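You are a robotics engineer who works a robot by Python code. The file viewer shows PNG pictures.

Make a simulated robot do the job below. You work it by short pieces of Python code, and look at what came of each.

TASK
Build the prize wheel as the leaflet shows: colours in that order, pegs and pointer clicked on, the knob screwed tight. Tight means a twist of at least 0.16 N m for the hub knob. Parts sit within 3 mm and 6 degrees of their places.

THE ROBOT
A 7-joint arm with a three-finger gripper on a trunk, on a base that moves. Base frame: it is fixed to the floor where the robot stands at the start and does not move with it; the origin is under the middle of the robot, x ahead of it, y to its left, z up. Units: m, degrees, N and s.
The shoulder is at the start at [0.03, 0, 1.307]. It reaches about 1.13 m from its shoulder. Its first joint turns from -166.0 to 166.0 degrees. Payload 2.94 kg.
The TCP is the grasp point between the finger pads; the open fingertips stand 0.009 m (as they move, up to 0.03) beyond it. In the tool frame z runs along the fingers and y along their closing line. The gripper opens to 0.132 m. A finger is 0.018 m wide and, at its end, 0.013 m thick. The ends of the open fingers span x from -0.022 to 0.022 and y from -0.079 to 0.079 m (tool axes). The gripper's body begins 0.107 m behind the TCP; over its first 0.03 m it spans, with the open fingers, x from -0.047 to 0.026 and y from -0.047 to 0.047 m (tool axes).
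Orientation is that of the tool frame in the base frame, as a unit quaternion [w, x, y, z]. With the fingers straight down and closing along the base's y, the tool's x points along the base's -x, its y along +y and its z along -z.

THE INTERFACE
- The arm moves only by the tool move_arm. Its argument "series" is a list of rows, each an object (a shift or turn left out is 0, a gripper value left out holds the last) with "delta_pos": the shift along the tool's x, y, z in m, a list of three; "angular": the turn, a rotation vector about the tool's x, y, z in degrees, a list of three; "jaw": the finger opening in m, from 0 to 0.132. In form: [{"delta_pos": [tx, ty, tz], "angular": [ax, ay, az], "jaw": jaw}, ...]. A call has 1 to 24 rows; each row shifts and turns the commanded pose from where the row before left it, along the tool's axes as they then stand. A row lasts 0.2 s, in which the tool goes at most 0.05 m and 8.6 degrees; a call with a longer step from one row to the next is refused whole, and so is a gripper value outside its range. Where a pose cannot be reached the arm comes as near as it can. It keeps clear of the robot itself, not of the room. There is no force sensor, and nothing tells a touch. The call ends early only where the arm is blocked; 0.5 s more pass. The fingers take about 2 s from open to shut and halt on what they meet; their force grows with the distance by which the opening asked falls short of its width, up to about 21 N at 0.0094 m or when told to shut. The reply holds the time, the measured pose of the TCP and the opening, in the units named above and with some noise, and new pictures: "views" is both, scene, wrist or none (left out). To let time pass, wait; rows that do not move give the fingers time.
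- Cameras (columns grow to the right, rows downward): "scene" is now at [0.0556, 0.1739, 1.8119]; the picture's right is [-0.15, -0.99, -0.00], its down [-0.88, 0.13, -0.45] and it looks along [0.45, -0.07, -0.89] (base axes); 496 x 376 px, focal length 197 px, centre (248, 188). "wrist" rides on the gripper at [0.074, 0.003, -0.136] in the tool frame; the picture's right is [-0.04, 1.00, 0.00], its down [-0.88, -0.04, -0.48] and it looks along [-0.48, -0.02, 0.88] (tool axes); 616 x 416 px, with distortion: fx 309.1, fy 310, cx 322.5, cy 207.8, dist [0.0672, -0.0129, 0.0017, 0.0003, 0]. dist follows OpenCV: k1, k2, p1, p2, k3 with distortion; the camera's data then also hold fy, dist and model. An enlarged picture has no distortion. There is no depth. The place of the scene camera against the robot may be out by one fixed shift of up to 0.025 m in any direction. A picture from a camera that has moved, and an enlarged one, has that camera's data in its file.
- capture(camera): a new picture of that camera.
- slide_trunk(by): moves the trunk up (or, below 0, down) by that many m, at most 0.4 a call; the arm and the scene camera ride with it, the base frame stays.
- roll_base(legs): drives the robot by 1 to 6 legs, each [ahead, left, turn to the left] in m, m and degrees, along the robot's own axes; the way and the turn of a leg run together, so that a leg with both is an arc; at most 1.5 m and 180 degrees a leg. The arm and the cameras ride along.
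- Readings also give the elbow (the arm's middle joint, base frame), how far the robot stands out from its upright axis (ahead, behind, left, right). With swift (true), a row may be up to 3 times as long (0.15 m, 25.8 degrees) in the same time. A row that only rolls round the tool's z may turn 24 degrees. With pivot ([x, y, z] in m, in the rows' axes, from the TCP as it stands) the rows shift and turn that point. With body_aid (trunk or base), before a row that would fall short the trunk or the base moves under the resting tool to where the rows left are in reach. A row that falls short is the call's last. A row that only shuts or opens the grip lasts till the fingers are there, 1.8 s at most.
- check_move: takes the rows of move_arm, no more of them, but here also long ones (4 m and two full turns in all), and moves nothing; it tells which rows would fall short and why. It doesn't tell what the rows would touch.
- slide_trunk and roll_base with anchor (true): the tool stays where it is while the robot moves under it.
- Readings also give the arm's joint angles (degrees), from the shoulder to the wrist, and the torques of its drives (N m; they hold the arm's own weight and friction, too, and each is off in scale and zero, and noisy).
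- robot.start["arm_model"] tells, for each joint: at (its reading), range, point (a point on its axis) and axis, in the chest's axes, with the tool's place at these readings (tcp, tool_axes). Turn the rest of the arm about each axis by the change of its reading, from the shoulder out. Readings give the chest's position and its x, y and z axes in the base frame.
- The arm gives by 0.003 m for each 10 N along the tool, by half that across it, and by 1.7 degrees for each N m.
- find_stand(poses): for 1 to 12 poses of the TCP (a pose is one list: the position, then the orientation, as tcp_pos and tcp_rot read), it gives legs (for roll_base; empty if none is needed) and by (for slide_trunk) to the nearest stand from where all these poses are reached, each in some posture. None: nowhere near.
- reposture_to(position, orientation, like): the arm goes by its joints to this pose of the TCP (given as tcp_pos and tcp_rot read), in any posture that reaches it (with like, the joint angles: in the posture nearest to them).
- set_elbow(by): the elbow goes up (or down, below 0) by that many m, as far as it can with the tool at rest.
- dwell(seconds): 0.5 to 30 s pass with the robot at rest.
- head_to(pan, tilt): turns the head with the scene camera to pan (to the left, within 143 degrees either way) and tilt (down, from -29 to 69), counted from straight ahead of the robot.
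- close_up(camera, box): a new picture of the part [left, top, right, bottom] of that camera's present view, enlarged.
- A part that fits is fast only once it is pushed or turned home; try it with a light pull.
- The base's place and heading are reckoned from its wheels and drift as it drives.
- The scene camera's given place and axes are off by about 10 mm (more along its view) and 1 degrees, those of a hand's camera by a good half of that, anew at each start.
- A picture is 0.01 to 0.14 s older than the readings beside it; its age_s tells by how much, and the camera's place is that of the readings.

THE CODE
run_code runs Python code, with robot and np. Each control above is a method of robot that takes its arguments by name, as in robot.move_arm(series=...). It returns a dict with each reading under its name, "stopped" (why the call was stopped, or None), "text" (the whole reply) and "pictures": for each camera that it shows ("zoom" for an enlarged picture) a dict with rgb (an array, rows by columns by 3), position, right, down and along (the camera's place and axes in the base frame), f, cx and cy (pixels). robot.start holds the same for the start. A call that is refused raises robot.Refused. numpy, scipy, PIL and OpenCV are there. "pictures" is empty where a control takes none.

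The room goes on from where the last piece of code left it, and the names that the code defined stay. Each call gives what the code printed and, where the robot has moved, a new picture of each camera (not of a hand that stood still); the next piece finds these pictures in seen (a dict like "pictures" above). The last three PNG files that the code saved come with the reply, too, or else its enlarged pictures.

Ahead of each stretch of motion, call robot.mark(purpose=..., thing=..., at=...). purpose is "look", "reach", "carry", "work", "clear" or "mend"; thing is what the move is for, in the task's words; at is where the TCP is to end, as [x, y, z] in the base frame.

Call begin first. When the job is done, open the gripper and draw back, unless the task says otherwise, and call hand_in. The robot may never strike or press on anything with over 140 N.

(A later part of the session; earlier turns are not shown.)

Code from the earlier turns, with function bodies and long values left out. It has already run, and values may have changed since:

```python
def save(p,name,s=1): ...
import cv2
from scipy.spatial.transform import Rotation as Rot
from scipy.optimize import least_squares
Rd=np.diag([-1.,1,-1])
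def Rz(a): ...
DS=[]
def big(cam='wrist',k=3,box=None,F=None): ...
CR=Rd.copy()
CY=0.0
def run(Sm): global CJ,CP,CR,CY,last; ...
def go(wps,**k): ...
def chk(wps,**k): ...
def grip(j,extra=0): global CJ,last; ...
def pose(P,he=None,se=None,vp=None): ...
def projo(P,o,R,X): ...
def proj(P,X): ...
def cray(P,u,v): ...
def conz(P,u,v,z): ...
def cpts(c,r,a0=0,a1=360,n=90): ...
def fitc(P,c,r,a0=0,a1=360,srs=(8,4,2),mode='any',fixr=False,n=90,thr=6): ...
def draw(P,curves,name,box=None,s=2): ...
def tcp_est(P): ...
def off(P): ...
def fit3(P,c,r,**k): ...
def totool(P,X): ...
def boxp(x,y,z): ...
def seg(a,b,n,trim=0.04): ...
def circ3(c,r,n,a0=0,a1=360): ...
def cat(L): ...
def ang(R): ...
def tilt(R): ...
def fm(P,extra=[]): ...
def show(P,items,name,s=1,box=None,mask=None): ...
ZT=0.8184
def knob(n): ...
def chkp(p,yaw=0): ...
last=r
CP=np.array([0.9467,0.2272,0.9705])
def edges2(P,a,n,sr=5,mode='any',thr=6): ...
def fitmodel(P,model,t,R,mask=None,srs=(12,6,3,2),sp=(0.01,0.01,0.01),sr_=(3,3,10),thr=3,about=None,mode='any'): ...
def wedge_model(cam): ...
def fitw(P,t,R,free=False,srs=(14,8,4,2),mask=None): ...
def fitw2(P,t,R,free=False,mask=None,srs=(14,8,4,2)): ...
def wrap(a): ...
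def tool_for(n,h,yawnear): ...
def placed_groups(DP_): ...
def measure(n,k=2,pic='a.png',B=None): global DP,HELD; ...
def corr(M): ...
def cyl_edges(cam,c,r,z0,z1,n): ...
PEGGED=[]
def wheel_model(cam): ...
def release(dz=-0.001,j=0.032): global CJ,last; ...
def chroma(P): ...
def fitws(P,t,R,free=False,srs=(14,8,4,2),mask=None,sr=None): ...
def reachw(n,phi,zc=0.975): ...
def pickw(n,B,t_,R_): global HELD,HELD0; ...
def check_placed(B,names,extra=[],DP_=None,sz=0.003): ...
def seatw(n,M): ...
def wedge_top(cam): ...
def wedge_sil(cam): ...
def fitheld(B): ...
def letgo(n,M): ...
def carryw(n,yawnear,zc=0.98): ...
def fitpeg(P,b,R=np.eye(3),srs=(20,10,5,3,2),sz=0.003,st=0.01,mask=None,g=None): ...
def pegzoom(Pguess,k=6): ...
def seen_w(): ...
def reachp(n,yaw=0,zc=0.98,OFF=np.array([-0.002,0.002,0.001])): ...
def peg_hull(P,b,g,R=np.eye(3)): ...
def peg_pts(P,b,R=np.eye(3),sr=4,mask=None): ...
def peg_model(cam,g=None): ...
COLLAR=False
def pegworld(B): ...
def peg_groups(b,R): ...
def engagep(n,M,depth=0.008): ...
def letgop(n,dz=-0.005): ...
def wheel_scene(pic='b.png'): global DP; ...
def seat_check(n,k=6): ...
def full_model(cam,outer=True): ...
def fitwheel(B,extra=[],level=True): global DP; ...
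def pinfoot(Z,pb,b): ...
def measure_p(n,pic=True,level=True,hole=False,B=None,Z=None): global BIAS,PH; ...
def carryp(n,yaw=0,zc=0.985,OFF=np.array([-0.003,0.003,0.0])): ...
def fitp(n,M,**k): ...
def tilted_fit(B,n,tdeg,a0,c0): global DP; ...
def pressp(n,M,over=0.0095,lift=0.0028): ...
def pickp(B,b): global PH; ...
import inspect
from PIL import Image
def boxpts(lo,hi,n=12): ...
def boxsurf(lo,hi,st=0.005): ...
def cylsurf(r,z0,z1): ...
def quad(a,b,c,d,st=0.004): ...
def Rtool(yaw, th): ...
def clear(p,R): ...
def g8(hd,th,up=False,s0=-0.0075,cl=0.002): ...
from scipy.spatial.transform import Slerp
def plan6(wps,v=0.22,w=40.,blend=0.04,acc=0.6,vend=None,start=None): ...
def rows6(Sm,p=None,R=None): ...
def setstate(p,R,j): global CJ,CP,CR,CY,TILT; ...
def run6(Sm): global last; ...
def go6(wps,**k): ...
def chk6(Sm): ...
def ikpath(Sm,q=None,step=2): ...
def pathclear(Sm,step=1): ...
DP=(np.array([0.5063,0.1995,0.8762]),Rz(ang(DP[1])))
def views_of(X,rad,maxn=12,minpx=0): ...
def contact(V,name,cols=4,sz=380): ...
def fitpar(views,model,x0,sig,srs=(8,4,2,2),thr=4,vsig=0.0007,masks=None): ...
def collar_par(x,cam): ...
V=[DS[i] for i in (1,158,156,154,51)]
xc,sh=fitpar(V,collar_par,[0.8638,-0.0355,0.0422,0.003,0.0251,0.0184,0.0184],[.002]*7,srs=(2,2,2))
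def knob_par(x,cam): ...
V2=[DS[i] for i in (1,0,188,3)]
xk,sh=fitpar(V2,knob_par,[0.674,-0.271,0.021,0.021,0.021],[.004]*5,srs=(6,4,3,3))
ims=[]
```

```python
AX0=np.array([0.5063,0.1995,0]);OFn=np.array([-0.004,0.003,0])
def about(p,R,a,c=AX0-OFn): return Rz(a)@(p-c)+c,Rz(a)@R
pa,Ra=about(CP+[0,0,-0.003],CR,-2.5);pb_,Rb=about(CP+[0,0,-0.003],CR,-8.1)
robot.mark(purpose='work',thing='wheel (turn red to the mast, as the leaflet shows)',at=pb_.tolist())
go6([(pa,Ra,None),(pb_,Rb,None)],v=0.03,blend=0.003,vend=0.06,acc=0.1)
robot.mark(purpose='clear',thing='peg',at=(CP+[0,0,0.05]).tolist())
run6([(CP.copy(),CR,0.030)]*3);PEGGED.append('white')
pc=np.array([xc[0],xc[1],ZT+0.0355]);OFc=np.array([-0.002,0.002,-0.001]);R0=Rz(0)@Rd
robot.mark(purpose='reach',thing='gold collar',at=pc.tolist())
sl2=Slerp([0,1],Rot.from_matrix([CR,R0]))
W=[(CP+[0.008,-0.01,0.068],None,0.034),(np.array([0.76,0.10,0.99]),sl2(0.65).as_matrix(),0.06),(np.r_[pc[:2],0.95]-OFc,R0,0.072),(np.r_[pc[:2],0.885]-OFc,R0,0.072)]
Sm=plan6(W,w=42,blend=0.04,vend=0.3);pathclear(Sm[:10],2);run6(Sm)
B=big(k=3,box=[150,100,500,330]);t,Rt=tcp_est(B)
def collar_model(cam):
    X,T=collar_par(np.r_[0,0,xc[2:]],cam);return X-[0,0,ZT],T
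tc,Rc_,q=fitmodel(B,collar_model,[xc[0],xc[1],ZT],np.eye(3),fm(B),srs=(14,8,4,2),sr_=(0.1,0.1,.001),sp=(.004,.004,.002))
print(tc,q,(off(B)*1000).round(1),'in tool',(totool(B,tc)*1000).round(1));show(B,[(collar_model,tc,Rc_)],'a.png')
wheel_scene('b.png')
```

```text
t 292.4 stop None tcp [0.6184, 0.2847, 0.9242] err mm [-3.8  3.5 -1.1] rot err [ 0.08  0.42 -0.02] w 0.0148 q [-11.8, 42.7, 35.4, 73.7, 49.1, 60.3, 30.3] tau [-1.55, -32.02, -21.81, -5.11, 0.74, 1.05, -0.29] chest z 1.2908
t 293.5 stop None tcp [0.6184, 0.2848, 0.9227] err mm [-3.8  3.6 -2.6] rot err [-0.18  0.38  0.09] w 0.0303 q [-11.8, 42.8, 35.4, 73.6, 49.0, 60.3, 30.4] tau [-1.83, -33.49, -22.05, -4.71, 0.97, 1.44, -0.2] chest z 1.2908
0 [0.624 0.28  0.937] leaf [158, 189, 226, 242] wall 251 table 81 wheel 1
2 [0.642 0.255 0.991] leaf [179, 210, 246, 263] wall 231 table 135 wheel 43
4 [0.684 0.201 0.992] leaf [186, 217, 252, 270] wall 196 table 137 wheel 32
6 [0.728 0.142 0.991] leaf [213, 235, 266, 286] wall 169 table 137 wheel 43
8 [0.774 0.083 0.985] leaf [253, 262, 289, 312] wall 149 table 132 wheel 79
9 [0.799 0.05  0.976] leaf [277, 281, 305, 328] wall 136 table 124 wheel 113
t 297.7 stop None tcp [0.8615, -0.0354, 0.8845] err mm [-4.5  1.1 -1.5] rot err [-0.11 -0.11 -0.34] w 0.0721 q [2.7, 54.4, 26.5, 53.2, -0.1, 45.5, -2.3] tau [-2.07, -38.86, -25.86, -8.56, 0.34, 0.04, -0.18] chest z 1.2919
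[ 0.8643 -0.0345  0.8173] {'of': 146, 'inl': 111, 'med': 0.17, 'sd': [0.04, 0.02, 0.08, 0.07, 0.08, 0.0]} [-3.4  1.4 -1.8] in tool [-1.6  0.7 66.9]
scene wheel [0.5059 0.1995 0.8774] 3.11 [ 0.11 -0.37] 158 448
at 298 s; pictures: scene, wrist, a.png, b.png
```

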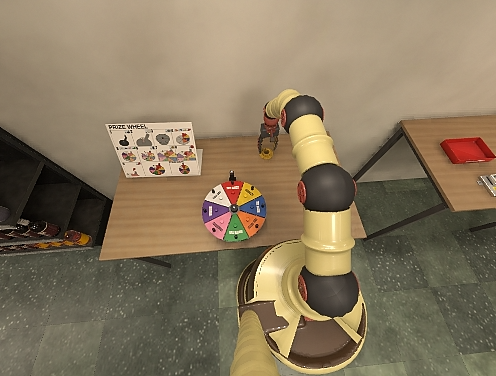

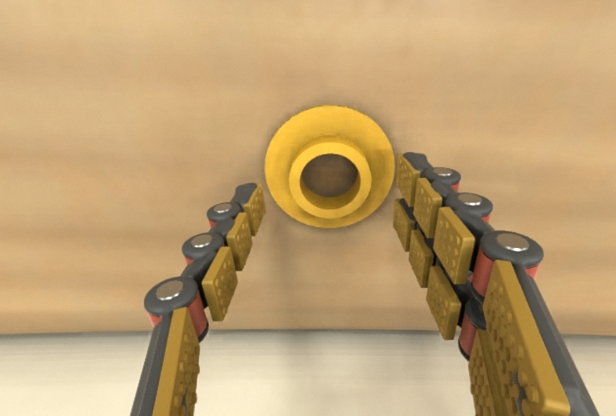

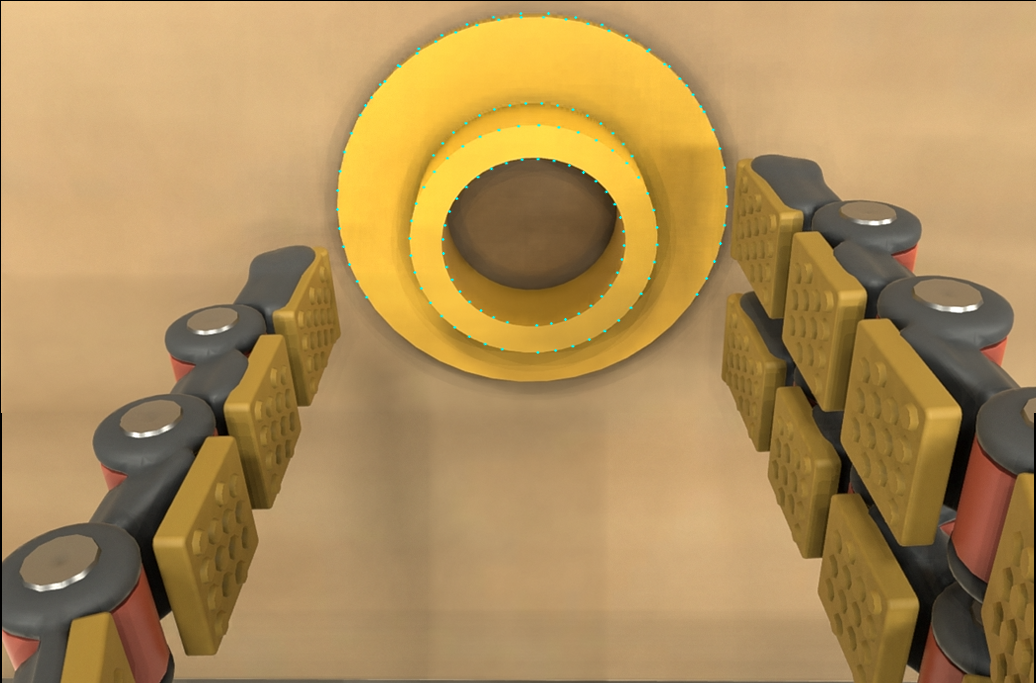

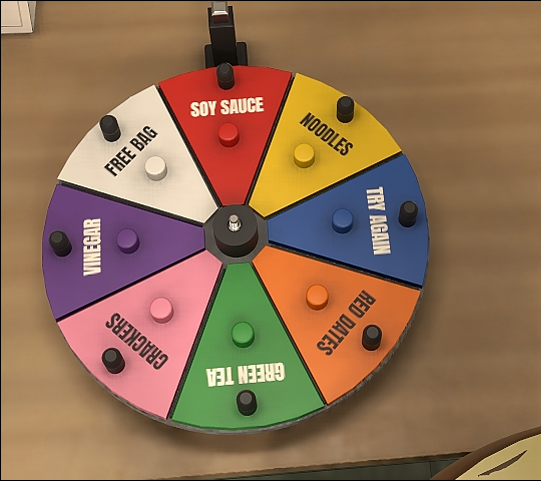

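```python
DP=(DP[0],Rz(-2.8));wheel_scene(None)
tc[2]=0.8178
d=tc-(t+Rt@[0,0,0.0362])
go([(CP+[d[0],d[1],d[2]*0.3],0,0.068),(CP+d,0,0.062)],v=0.08,blend=0.006,vend=0.2)
grip(0.0)
B=big(k=4,box=[230,115,430,275]);t,Rt=tcp_est(B)
def collar_held(cam):
    rf,tf,rn,rb,H=xc[2:];az=np.degrees(np.arctan2(cam[1],cam[0]))
    return cat([circ3([0,0,tf],rf,30,az-50,az+55),circ3([0,0,tf],rf,20,az+150,az+215),circ3([0,0,H],rn,20,az-55,az+60),circ3([0,0,H],rn,20,az+130,az+235),circ3([0,0,H],rb,48,0,360),circ3([0,0,0],rb,20,az+125,az+240)])
tc,Rc_,q=fitmodel(B,collar_held,t+Rt@[0,0,0.0362],np.eye(3),fm(B),srs=(14,8,4,2),sr_=(0.5,0.5,.001),sp=(.004,.004,.002),about=[0,0,0.012])
CH_=(Rt.T@(tc-t),Rt.T@Rc_);print(tc,q,tilt(Rc_),(off(B)*1000).round(1),'in tool',(CH_[0]*1000).round(2));show(B,[(collar_held,tc,Rc_)],'a.png')
```

```text
scene wheel [0.5061 0.1996 0.8768] -2.8 [ 0.07 -0.23] 385 448
t 299.9 stop None tcp [0.8634, -0.0355, 0.8542] err mm [-4.3  0.3 -1.6] rot err [ 0.23  0.23 -0.23] w 0.0619 q [2.7, 58.0, 26.1, 51.0, 0.3, 44.7, -2.7] tau [-2.1, -39.43, -26.11, -8.27, 0.33, 0.07, -0.23] chest z 1.2919
t 301.4 stop None tcp [0.863, -0.0347, 0.8549] err mm [-4.7  1.1 -0.9] rot err [ 0.11  0.11 -0.23] w 0.0493 q [2.7, 58.0, 26.1, 51.0, 0.2, 44.7, -2.6] tau [-1.84, -37.64, -24.59, -8.18, 0.33, 0.15, -0.2] chest z 1.2919
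[ 0.8621 -0.0334  0.8175] {'of': 148, 'inl': 79, 'med': 0.34, 'sd': [0.03, 0.02, 0.07, 0.09, 0.05, 0.0]} [ 0.01 -0.11] [-5.3  2.3 -1.5] in tool [ 0.21  0.05 36.75]
at 301 s; pictures: scene, wrist, a.png
```

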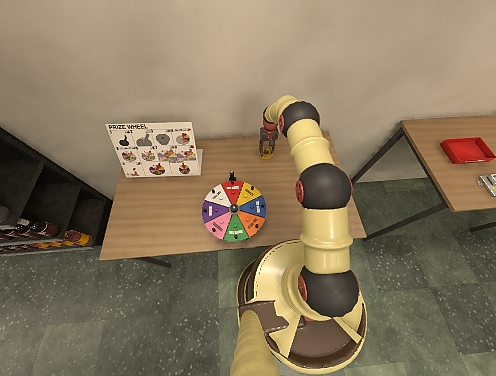

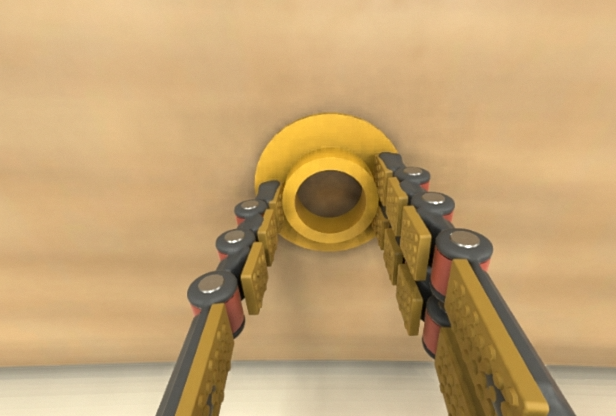

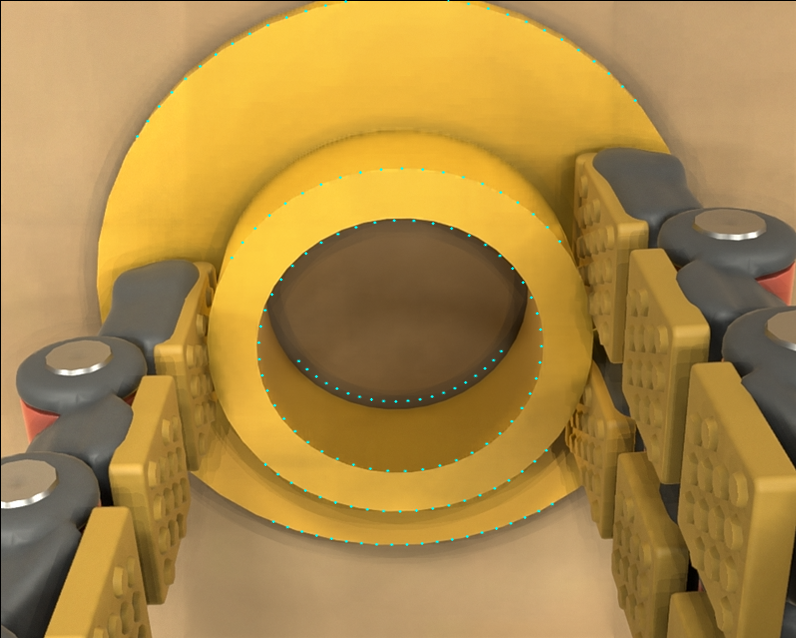

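```python
def cpar2(x,cam):
    cx,cy,cz,rb,hc,rn,H=x;az=np.degrees(np.arctan2(cam[1]-cy,cam[0]-cx));c=np.array([cx,cy,cz])
    return cat([circ3(c+[0,0,0.004],0.042,20,az+150,az+215),circ3(c+[0,0,0.004],0.042,20,az+25,az+60),circ3(c+[0,0,0.004],0.042,20,az-60,az-25),circ3(c+[0,0,0.004],rn,20,az-55,az+60),circ3(c+[0,0,H],rn,20,az-55,az+60),circ3(c+[0,0,H],rn,20,az+130,az+235),circ3(c+[0,0,H],rb,48,0,360),circ3(c+[0,0,hc],rb,20,az+125,az+240)])
x2,_=fitpar([B],cpar2,[*tc,0.0186,0.002,0.025,0.019],[.002,.002,.002,.001,.002,.0002,.0003],srs=(5,3,2),vsig=1e-6)
CH_=(Rt.T@(x2[:3]-t),Rt.T);print('in tool',(CH_[0]*1000).round(2))
OFw=np.array([-0.004,0.003,-0.001]);p=np.array([0.5062,0.1996,0.9034+0.004])-Rd@CH_[0]
robot.mark(purpose='carry',thing='gold collar over the hub',at=(p-[0,0,0.023]).tolist())
go([(np.r_[CP[:2]+[-0.005,0.003],0.985],None,None),(np.r_[p[:2],0.99]-OFw,0,None),(p-OFw,0,None)],blend=0.035,vend=0.25,w=42)
def collar_groups(b): return [np.vstack([circ3([0,0,0],0.043,24)[0],circ3([0,0,0.005],0.043,24)[0],circ3([0,0,0.02],0.026,16)[0]])+b]
def meas_c(name='a.png'):
    global COLLAR
    COLLAR=True;B=big(k=2);t,Rt=tcp_est(B);b=t+Rt@CH_[0];qd=fitwheel(B,collar_groups(b));td,Rdd=DP
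    Z=big(k=5,box=[265,140,395,240]);x3,_=fitpar([Z],cpar2,[*b,*x2[3:]],[.002,.002,.0003,1e-5,1e-5,1e-5,1e-5],srs=(6,3,2),vsig=1e-6)
    hub=td+Rdd@[0,0,0.027];print('disc',td,ang(Rdd),tilt(Rdd),qd,'off',(off(B)*1000).round(1),'collar moved',((x3[:3]-b)*1000).round(2),'hub-collar',((hub-b)*1000).round(2))
    draw(Z,[cpts(hub,0.01805,n=60),cpts(hub,0.004,n=20)],name,[0,0,Z['rgb'].shape[1],Z['rgb'].shape[0]],1.6);show(B,[(full_model,td,Rdd)],'b.png',0.8)
    return dict(B=B,Z=Z,b=b,hub=hub)
M=meas_c()
```

```text
fit [861.93 -33.41 817.75  18.57   2.    24.99  19.15] inl [(176, 182)] shifts [ 0.  0. -0.]
in tool [ 0.35  0.02 36.53]
t 305.2 stop None tcp [0.5085, 0.1992, 0.9457] err mm [-2.   2.6  0.8] rot err [ 0.11  0.23 -0.11] w 0.0493 q [-27.1, 11.1, 47.7, 101.9, 0.4, 19.2, 27.1] tau [-1.71, -22.13, -19.96, -4.45, 0.21, -0.03, -0.26] chest z 1.2902
fit [507.49 199.14 907.08  18.57   1.99  25.    19.15] inl [(108, 110)] shifts [-0. -0.  0.]
disc [0.5064 0.1996 0.8756] -3.05672973468329 [-0.02  0.27] {'of': 211, 'inl': 152, 'med': 0.42, 'sd': [0.03, 0.06, 0.04, 0.03, 0.03, 0.02]} off [-2.6  2.5 -1.3] collar moved [ 0.02  0.04 -0.05] hub-collar [-1.1   0.65 -4.48]
at 305 s; pictures: scene, wrist, a.png, b.png
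```

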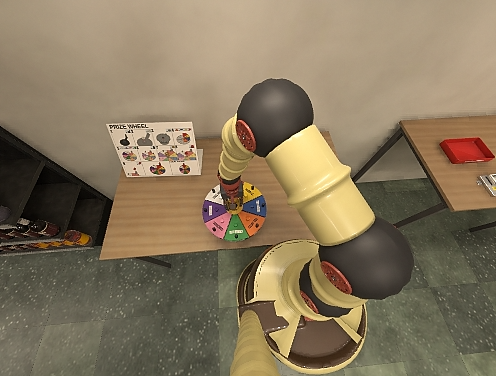

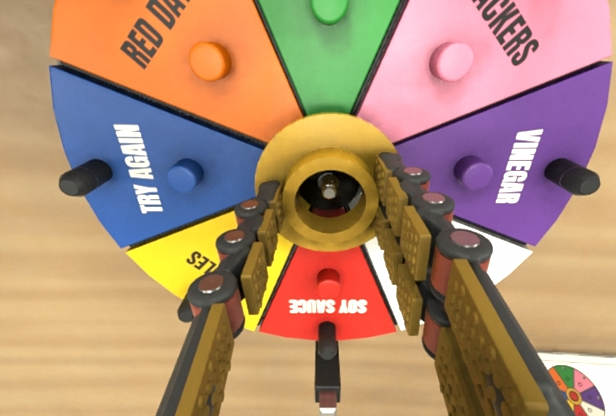

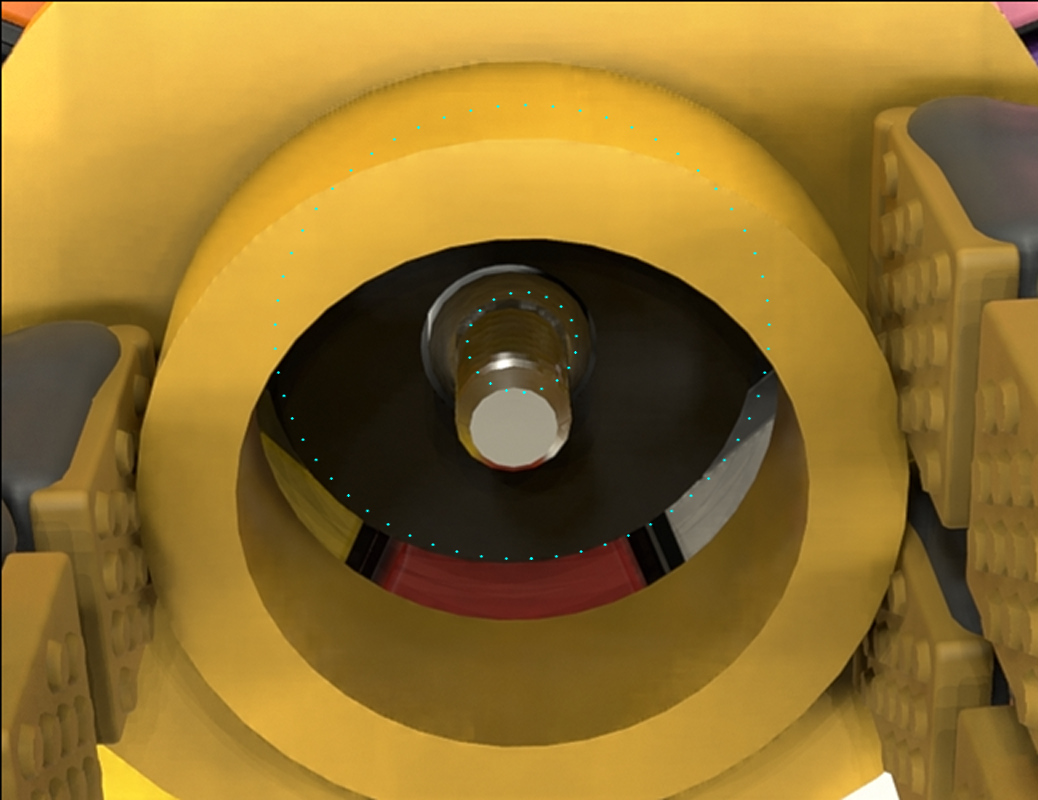

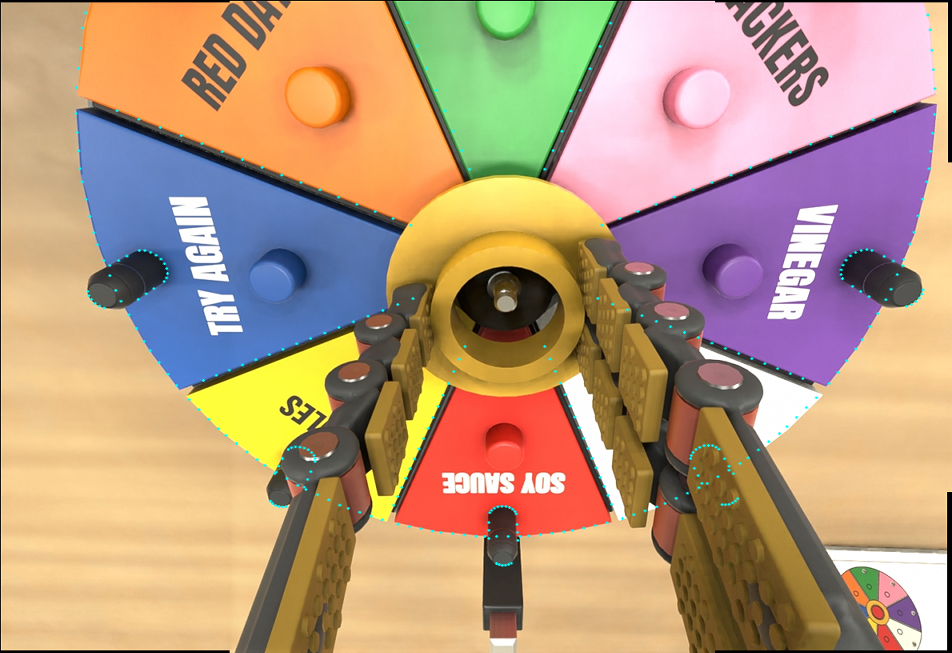

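```python
Z=M['Z'];hub=M['hub']
c,r_,q=fitc(Z,hub+[0,-0.0008,0],0.01805,-65,65,srs=(6,3,2),fixr=True,thr=2);print('hub',c,q,'-collar',((c-M['b'])*1000).round(2))
tip0=conz(Z,514/1.6,428/1.6,0.9165);c2,r2,q=fitc(Z,tip0,0.0029,srs=(5,3,2));print('tip',c2,r2,q)
sh0=conz(Z,510/1.6,342/1.6,hub[2]);c3,r3,q=fitc(Z,sh0,0.0062,100,260,srs=(5,3,2),thr=2);print('shoulder',c3,r3,q)
o,d=cray(Z,*proj(Z,c2[None])[0]);print('tip z if over hub centre',(o+d*(c[0]-o[0])/d[0]))
Zt=big(k=6,box=[279,150,381,219]);im=(np.clip(Zt['rgb']/255.,0,1)**0.55*255).astype(np.uint8);Image.fromarray(cv2.resize(im[60:380,170:450],None,fx=3,fy=3,interpolation=cv2.INTER_CUBIC)).save('a.png')
```

```text
hub [0.5067 0.1988 0.9026] (87, 0.022) -collar [-0.78 -0.31 -4.48]
tip [0.5065 0.1988 0.9165] 0.002975872156211828 (88, 0.013)
shoulder [0.5062 0.1986 0.9026] 0.005970279293311412 (83, 0.037)
tip z if over hub centre [0.5067 0.1988 0.9161]
at 305 s; pictures: a.png
```

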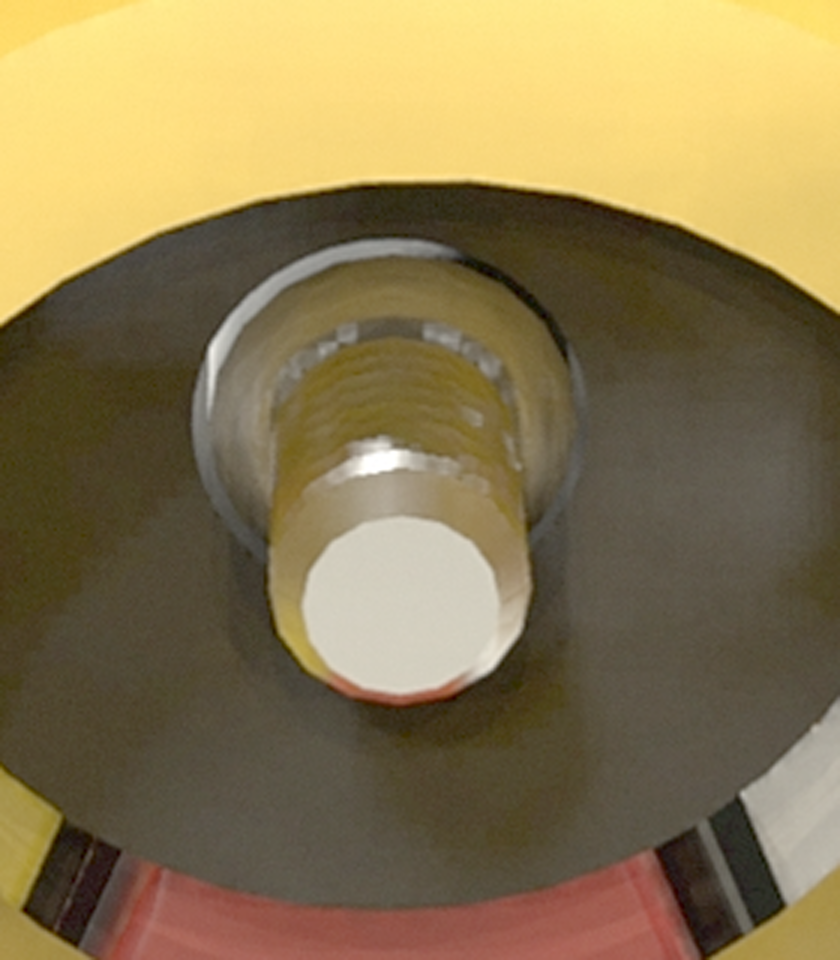

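```python
tau0=np.array(last['joint torques'])
go([(CP+[-0.0008,-0.0003,-0.002],None,None),(CP+[-0.0008,-0.0003,-0.0045-0.0055],None,None)],v=0.025,blend=0.001,vend=0.1)
M=meas_c();print('dtau',(np.array(last['joint torques'])-tau0).round(1))
```

```text
t 306.1 stop None tcp [0.5057, 0.2006, 0.9341] err mm [-4.   4.3 -0.8] rot err [ 0.11  0.23 -0.11] w 0.0493 q [-27.3, 12.1, 48.3, 101.4, 0.3, 18.2, 27.3] tau [-2.8, -23.42, -20.02, -3.71, 0.2, -0.2, -0.17] chest z 1.2902
fit [506.51 199.91 898.26  18.57   2.    25.    19.15] inl [(89, 91)] shifts [-0. -0.  0.]
disc [0.5066 0.1997 0.8766] -3.0059345742632755 [-0.2   0.16] {'of': 199, 'inl': 139, 'med': 0.55, 'sd': [0.04, 0.05, 0.04, 0.03, 0.03, 0.01]} off [-2.8  3.6 -0.1] collar moved [ 0.01  0.05 -0.03] hub-collar [ 0.03 -0.11  5.32]
dtau [-1.1 -1.3 -0.1  0.7 -0.  -0.2  0.1]
at 306 s; pictures: scene, wrist, a.png, b.png
```

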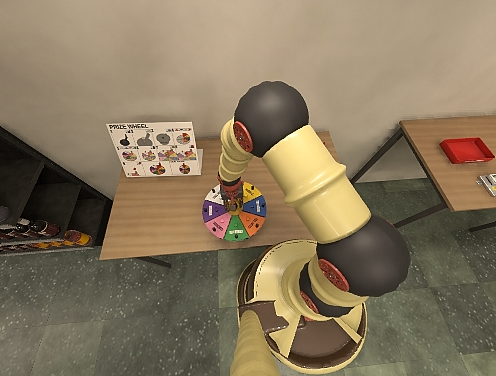

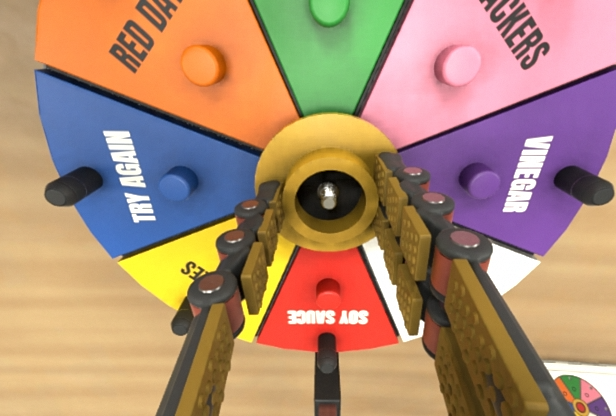

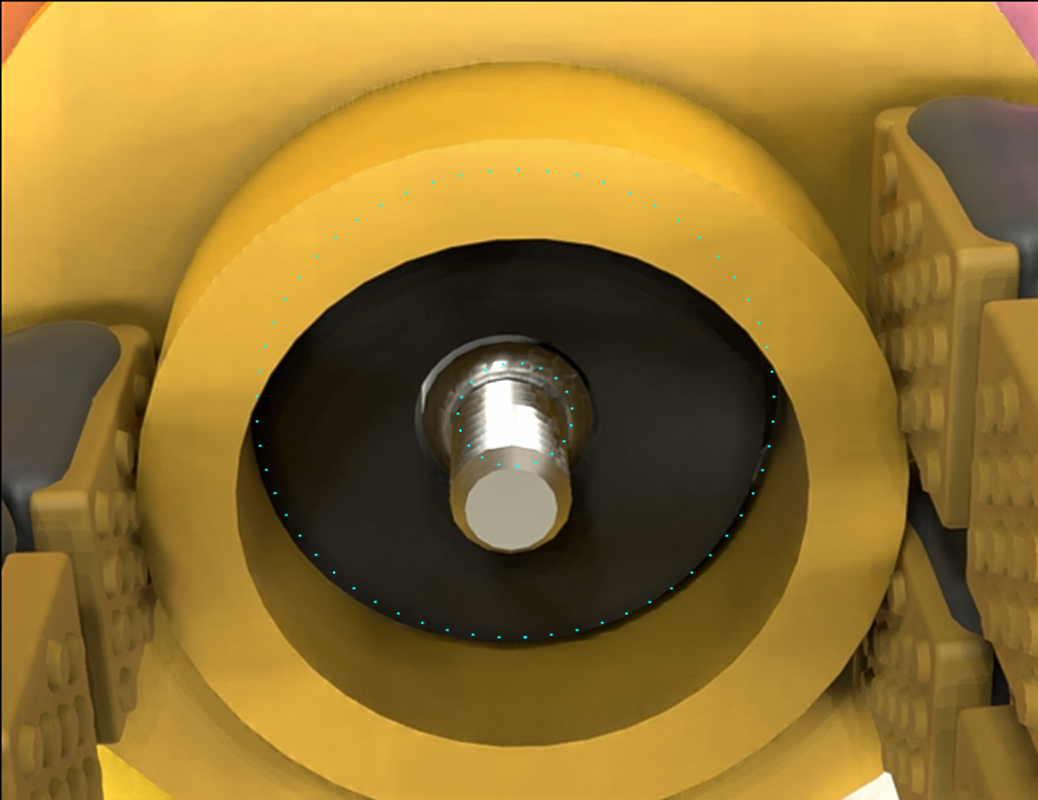

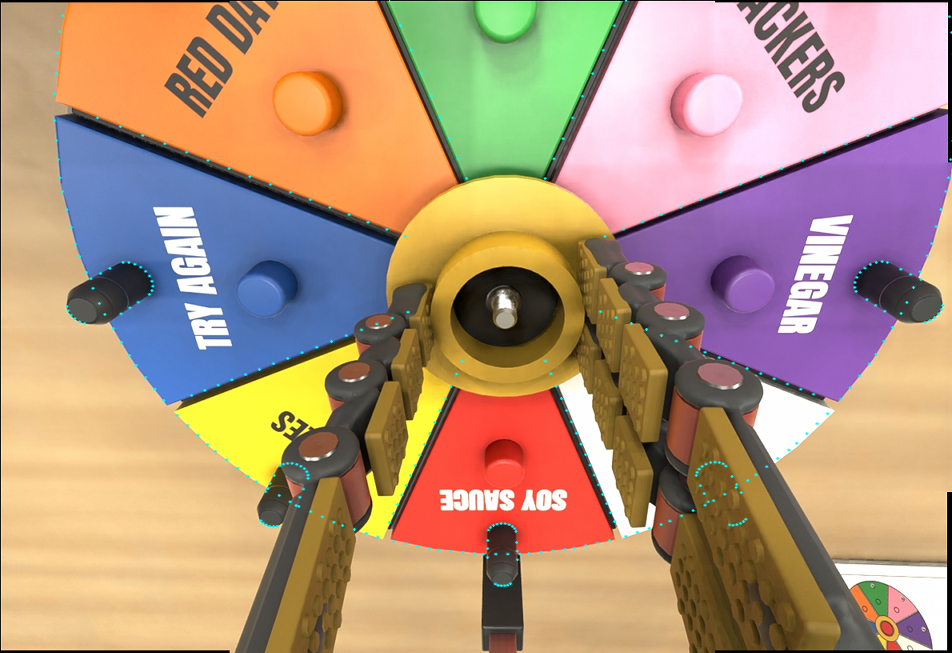

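```python
go([(CP+[0,-0.0002,-0.0137-0.0013],None,None)],v=0.03,vend=0.08)
M=meas_c();print('dtau',(np.array(last['joint torques'])-tau0).round(1))
```

```text
t 307.1 stop None tcp [0.5059, 0.1999, 0.9209] err mm [-3.8  3.8  1. ] rot err [ 0.11  0.11 -0.11] w 0.0493 q [-27.4, 13.6, 49.1, 100.5, 0.2, 16.7, 27.4] tau [-4.33, -21.35, -19.01, -3.73, 0.47, -0.24, -0.09] chest z 1.2905
fit [505.22 198.69 883.98  18.57   2.    25.    19.15] inl [(75, 80)] shifts [ 0. -0.  0.]
disc [0.506  0.199  0.8761] -3.079525542464446 [-0.03  0.35] {'of': 191, 'inl': 131, 'med': 0.45, 'sd': [0.03, 0.06, 0.05, 0.03, 0.03, 0.02]} off [-4.1  2.6  0.6] collar moved [ 0.03  0.03 -0.06] hub-collar [ 0.79  0.55 19.08]
dtau [-2.6  0.8  0.9  0.7  0.3 -0.2  0.2]
at 307 s; pictures: scene, wrist, a.png, b.png
```

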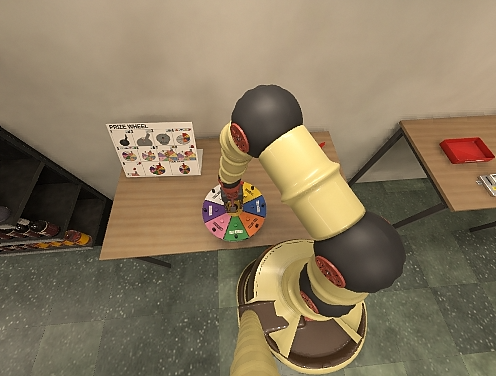

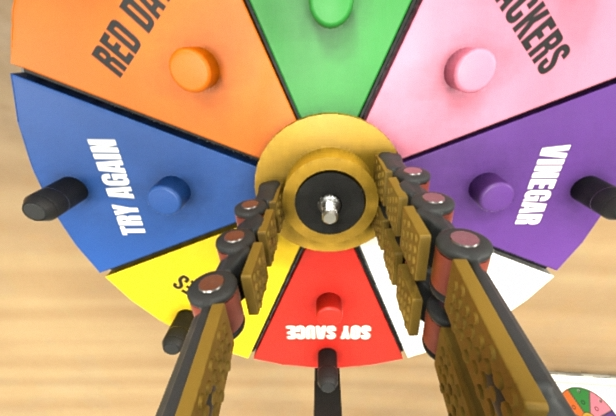

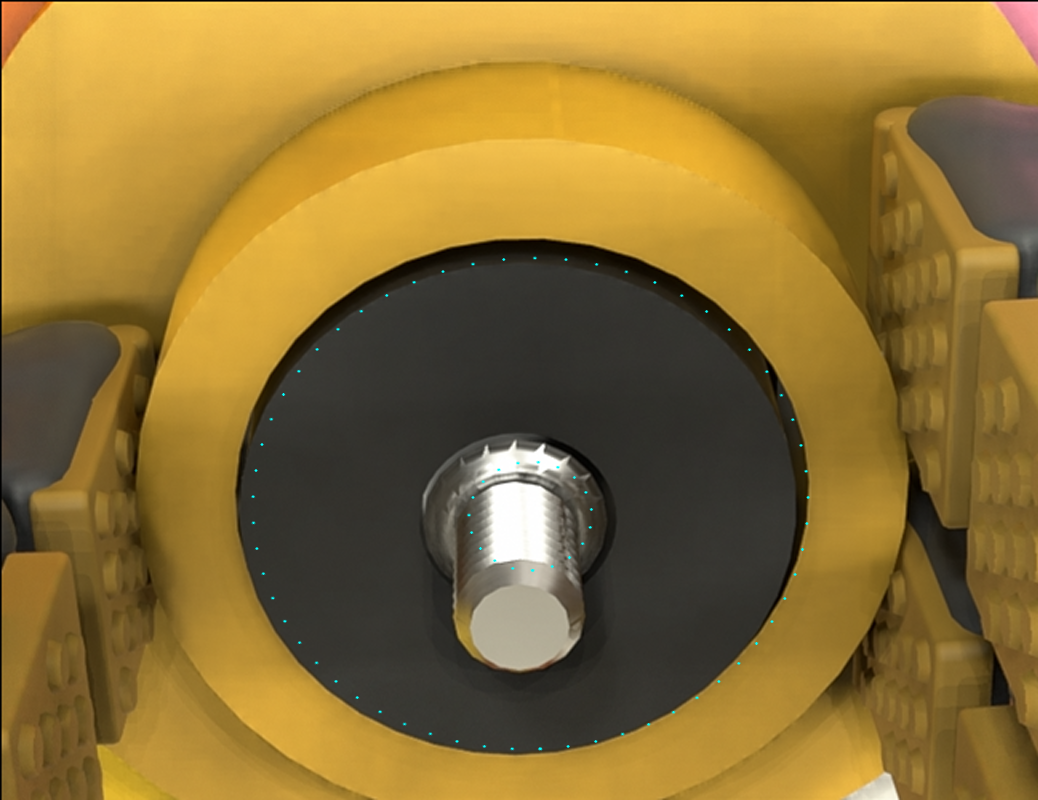

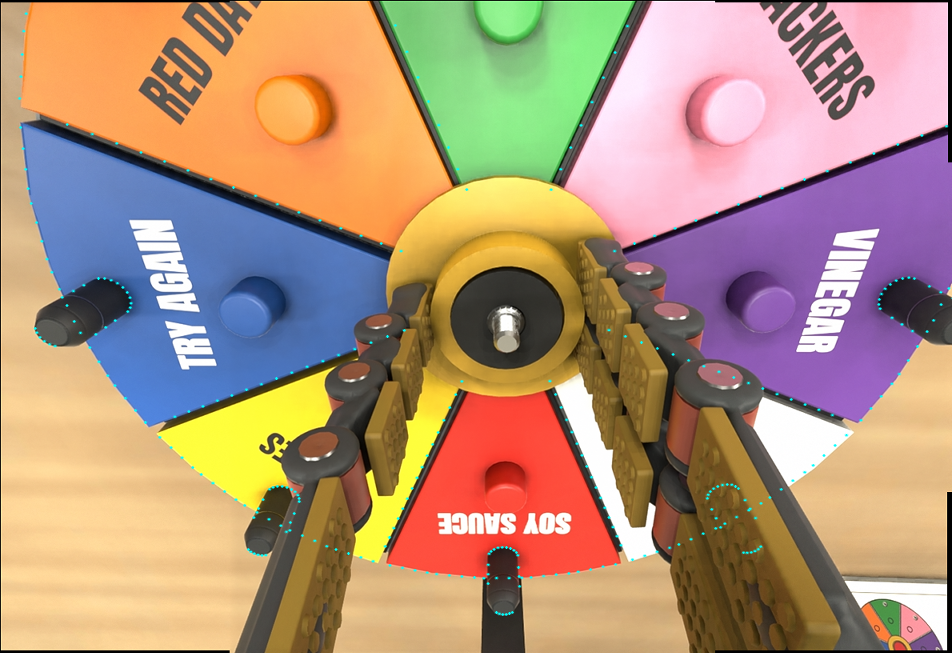

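```python
robot.mark(purpose='clear',thing='gold collar',at=(CP+[0,0,0.06]).tolist())
p=CP+[0,0,0.001];run(np.array([np.r_[p,CY,0.066]]*3))
Za=big(k=4,box=[240,105,420,265]);t,Rt=tcp_est(Za)
xa,_=fitpar([Za],cpar2,[*(t+Rt@CH_[0]),*x2[3:]],[.002,.002,.002,1e-5,1e-5,1e-5,1e-5],srs=(8,4,2),vsig=1e-6)
ctop=xa[:3]+[0,0,0.01915]
tipc,q=fit3(Za,ctop+[0.0004,-0.0003,0.0137],0.002976,srs=(6,3,2));c2,r2,q=fitc(Za,ctop+[0.0004,-0.0003,0.0137],0.002976,srs=(6,3,2));ch,rh,qh=fitc(Za,ctop+[0.0004,-0.0003,0],0.01805,100,260,srs=(4,2),fixr=True,thr=2)
print('tip-collar',((c2-ctop)*1000).round(2),r2,q,'hub-collar',((ch-ctop)*1000).round(2),qh)
draw(Za,[cpar2(xa,pose(Za)[0])[0],cpts(c2,r2,n=20)],'b.png',[0,0,Za['rgb'].shape[1],Za['rgb'].shape[0]],1.3)
pk=np.array([xk[0],xk[1],ZT+0.034]);OFk=np.array([-0.003,0.0,-0.001])
robot.mark(purpose='reach',thing='red hub knob',at=pk.tolist())
W=[(np.r_[CP[:2],0.985],0,0.066),(np.r_[pk[:2],0.965]-OFk,100,0.066),(np.r_[pk[:2],0.885]-OFk,100,0.066)]
chk(W,blend=0.035,vend=0.3,w=42);go(W,blend=0.035,vend=0.3,w=42)
B=big(k=5,box=[255,110,405,230]);t,Rt=tcp_est(B)
save(B,'a.png',1.3)
```

```text
t 308.5 stop None tcp [0.506, 0.2014, 0.9189] err mm [-3.7  5.3 -2. ] rot err [ 0.    0.23 -0.11] w 0.066 q [-27.4, 13.8, 49.1, 100.4, 0.2, 16.6, 27.5] tau [-1.76, -22.88, -19.8, -3.36, 0.27, -0.03, -0.26] chest z 1.2902
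fit [505.99 199.71 885.3   18.57   2.    25.    19.15] inl [(150, 157)] shifts [-0.  0. -0.]
tip-collar [ 0.38 -0.78 13.7 ] 0.0029890550819028643 (80, 0.019) hub-collar [ 0.4  -0.65  0.  ] (80, 0.022)
18 every row is in reach
t 313.4 stop None tcp [0.6699, -0.2696, 0.8854] err mm [-6.4  4.5 -0.6] rot err [ 0.15  0.18 -0.34] w 0.066 q [26.3, 36.5, 38.2, 74.5, 0.4, 30.8, -126.4] tau [-2.47, -32.39, -23.57, -5.98, 0.25, 0.1, -0.2] chest z 1.291
at 313 s; pictures: scene, wrist, b.png, a.png
```

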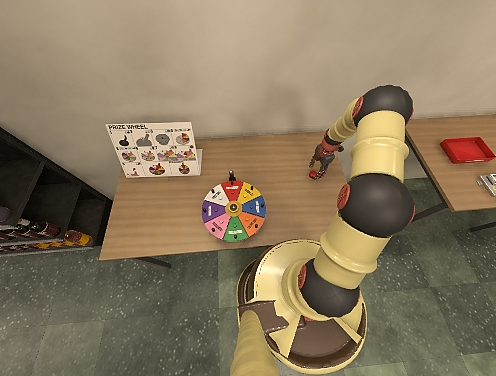

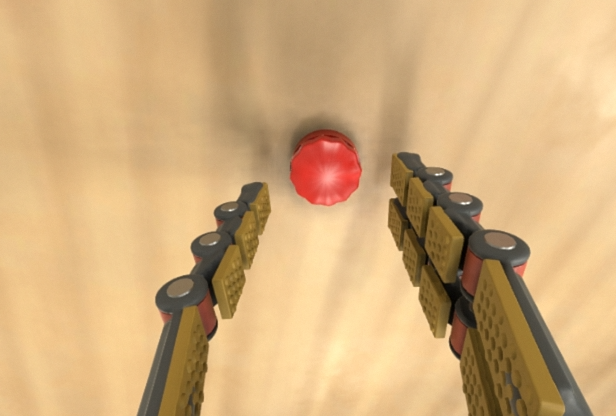

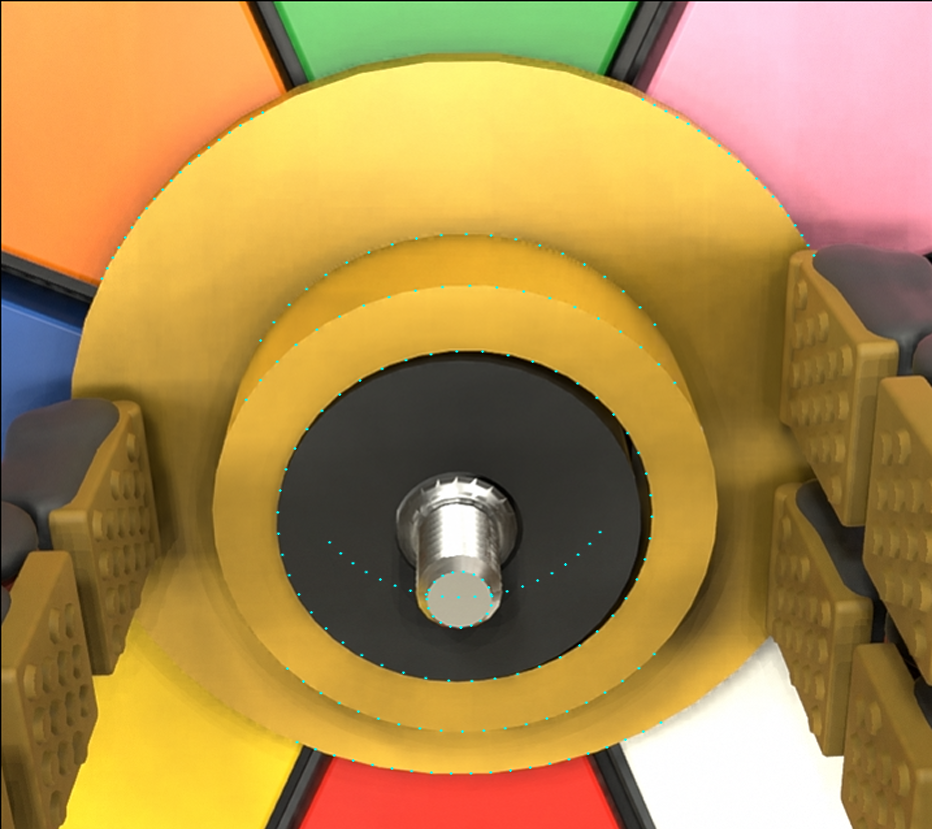

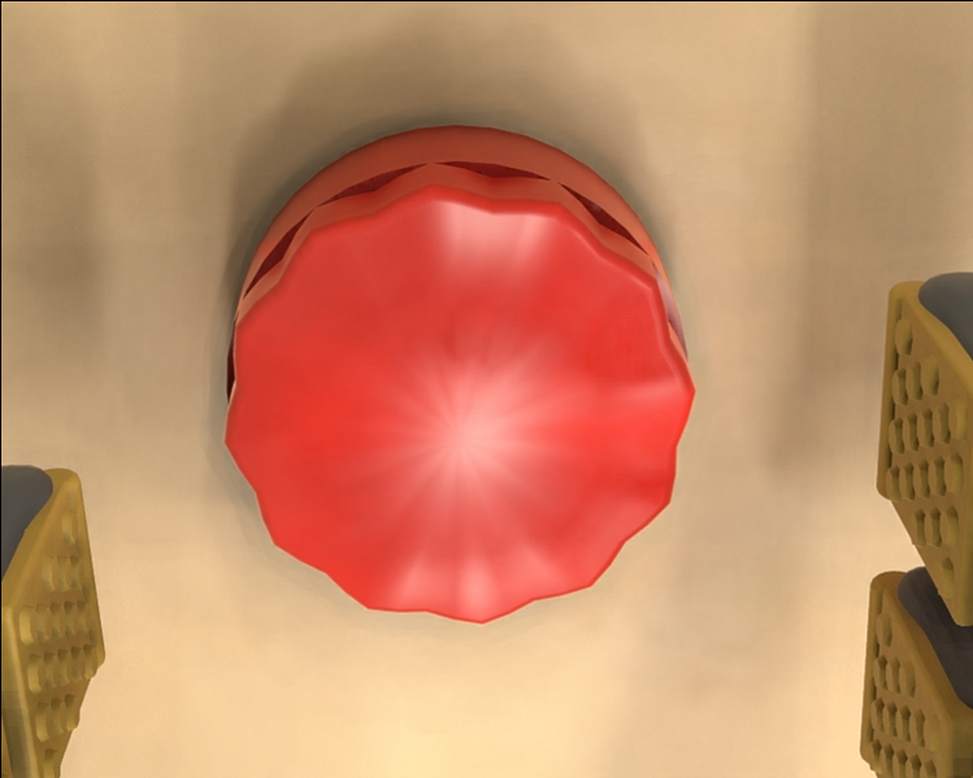

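```python
def star(c,rt,rv_,H,ph,k=4):
    a=ph+np.arange(25)*np.pi/12;r=np.where(np.arange(25)%2==0,rt,rv_);Vx=np.c_[r*np.cos(a),r*np.sin(a),np.full(25,H)]+c
    return cat([seg(Vx[i],Vx[i+1],k,0.2) for i in range(24)])
def kpar(x,cam):
    cx,cy,r,rt,rv_,H,ph=x;az=np.degrees(np.arctan2(cam[1]-cy,cam[0]-cx));c=np.array([cx,cy,ZT])
    return cat([circ3(c,r,40,az-60,az+63),star(c,rt,rv_,H,ph*50)])
tips=[conz(B,u/1.3,v/1.3,ZT+0.0194) for u,v in [(695,391),(484,624),(225,441),(370,609),(595,586),(671,503),(275,545)]]
cc=(tips[0]+tips[2])/2;print(cc,[ (round(np.linalg.norm(p-cc)*1000,1),round(np.degrees(np.arctan2(*(p-cc)[1::-1]))%30,1)) for p in tips])
ph=np.arctan2(*(tips[0]-cc)[1::-1])%(np.pi/6)
V2=[B,DS[0],DS[1],DS[2]]
xk2,sh=fitpar(V2,kpar,[cc[0],cc[1],0.022,0.0218,0.0205,0.0194,ph/50],[.002,.002,.001,.001,.001,.002,.002],srs=(6,4,2,2))
draw(B,[kpar(xk2,pose(B)[0])[0]-sh[0]],'a.png',None,2)
print('in tool',(totool(B,np.r_[xk2[:2],ZT]-sh[0])*1000).round(1))
```

```text
[ 0.6734 -0.2738  0.8378] [(np.float64(21.8), np.float64(13.6)), (np.float64(22.0), np.float64(13.9)), (np.float64(21.8), np.float64(13.6)), (np.float64(21.8), np.float64(14.3)), (np.float64(22.1), np.float64(14.0)), (np.float64(21.9), np.float64(13.3)), (np.float64(21.9), np.float64(14.3))]
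fit [ 673.32 -274.08   21.35   21.85   20.57   20.27    4.76] inl [(112, 126), (126, 128), (134, 136), (63, 91)] shifts [-0.1  0.3 -0.6  0.  -0.7  0.6  0.2 -0.2  0.4 -0.1  0.6 -1.5]
in tool [ 5.  -1.9 66.3]
at 313 s; pictures: a.png
```

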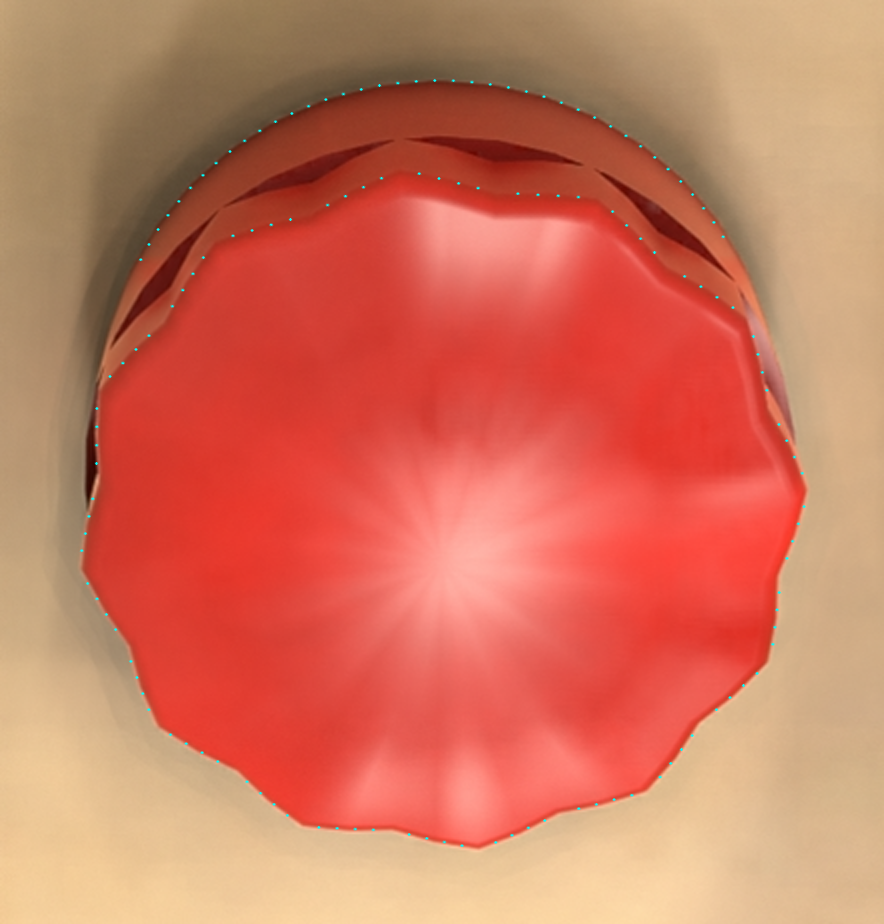

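```python
kb=np.r_[xk2[:2],ZT]-sh[0];kb[2]=ZT+0.0002;t,Rt=tcp_est(B)
d=kb-(t+Rt@[0,0,0.0342])
go([(CP+[d[0],d[1],d[2]*0.3],None,0.062),(CP+d,None,0.056)],v=0.08,blend=0.008,vend=0.2)
grip(0.0)
KG=dict(r=xk2[2],rt=xk2[3],rv=xk2[4],H=xk2[5])
def knob_model(cam):
    az=np.degrees(np.arctan2(cam[1],cam[0]));return cat([circ3([0,0,0],KG['r'],30,az-50,az+53),star(np.zeros(3),KG['rt'],KG['rv'],KG['H'],0)])
def kzoom(): return big(k=6,box=[279,137,381,236])
B=kzoom();t,Rt=tcp_est(B)
kb2,Rk,q=fitmodel(B,knob_model,t+Rt@[0,0,0.0342],Rz(np.degrees(xk2[6]*50)),None,srs=(20,12,6,3,2),sr_=(0.4,0.4,5),sp=(.004,.004,.002),about=[0,0,0.012])
KH=(Rt.T@(kb2-t),Rt.T@Rk);print(kb2,q,tilt(Rk),ang(Rk),(off(B)*1000).round(1),'in tool',(KH[0]*1000).round(2));show(B,[(knob_model,kb2,Rk)],'a.png',1.4)
T=np.array([robot.capture(camera='wrist').get('joint torques',[np.nan]*7) for i in range(3)]);print(T)
```

```text
t 314.6 stop None tcp [0.6714, -0.2758, 0.8526] err mm [-7.5  2.8 -0.9] rot err [ 0.25 -0.06 -0.34] w 0.0566 q [26.7, 40.3, 38.4, 71.9, 0.5, 29.1, -126.9] tau [-2.65, -32.8, -22.68, -5.6, 0.05, -0.07, -0.16] chest z 1.291
t 315.8 stop None tcp [0.6734, -0.2754, 0.8528] err mm [-5.5  3.2 -0.7] rot err [ 0.22  0.26 -0.18] w 0.0433 q [26.6, 40.6, 38.2, 71.6, 0.2, 29.5, -126.6] tau [-1.66, -32.24, -21.79, -5.43, -0.07, -0.2, -0.14] chest z 1.291
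[ 0.6721 -0.2734  0.8185] {'of': 103, 'inl': 61, 'med': 0.56, 'sd': [0.02, 0.03, 0.07, 0.08, 0.11, 0.13]} [-0.45  0.14] 13.87126768226505 [-6.9  3.8 -0.3] in tool [-1.21 -0.38 34.73]
[[nan nan nan nan nan nan nan]
 [nan nan nan nan nan nan nan]
 [nan nan nan nan nan nan nan]]
at 316 s; pictures: scene, wrist, a.png
```

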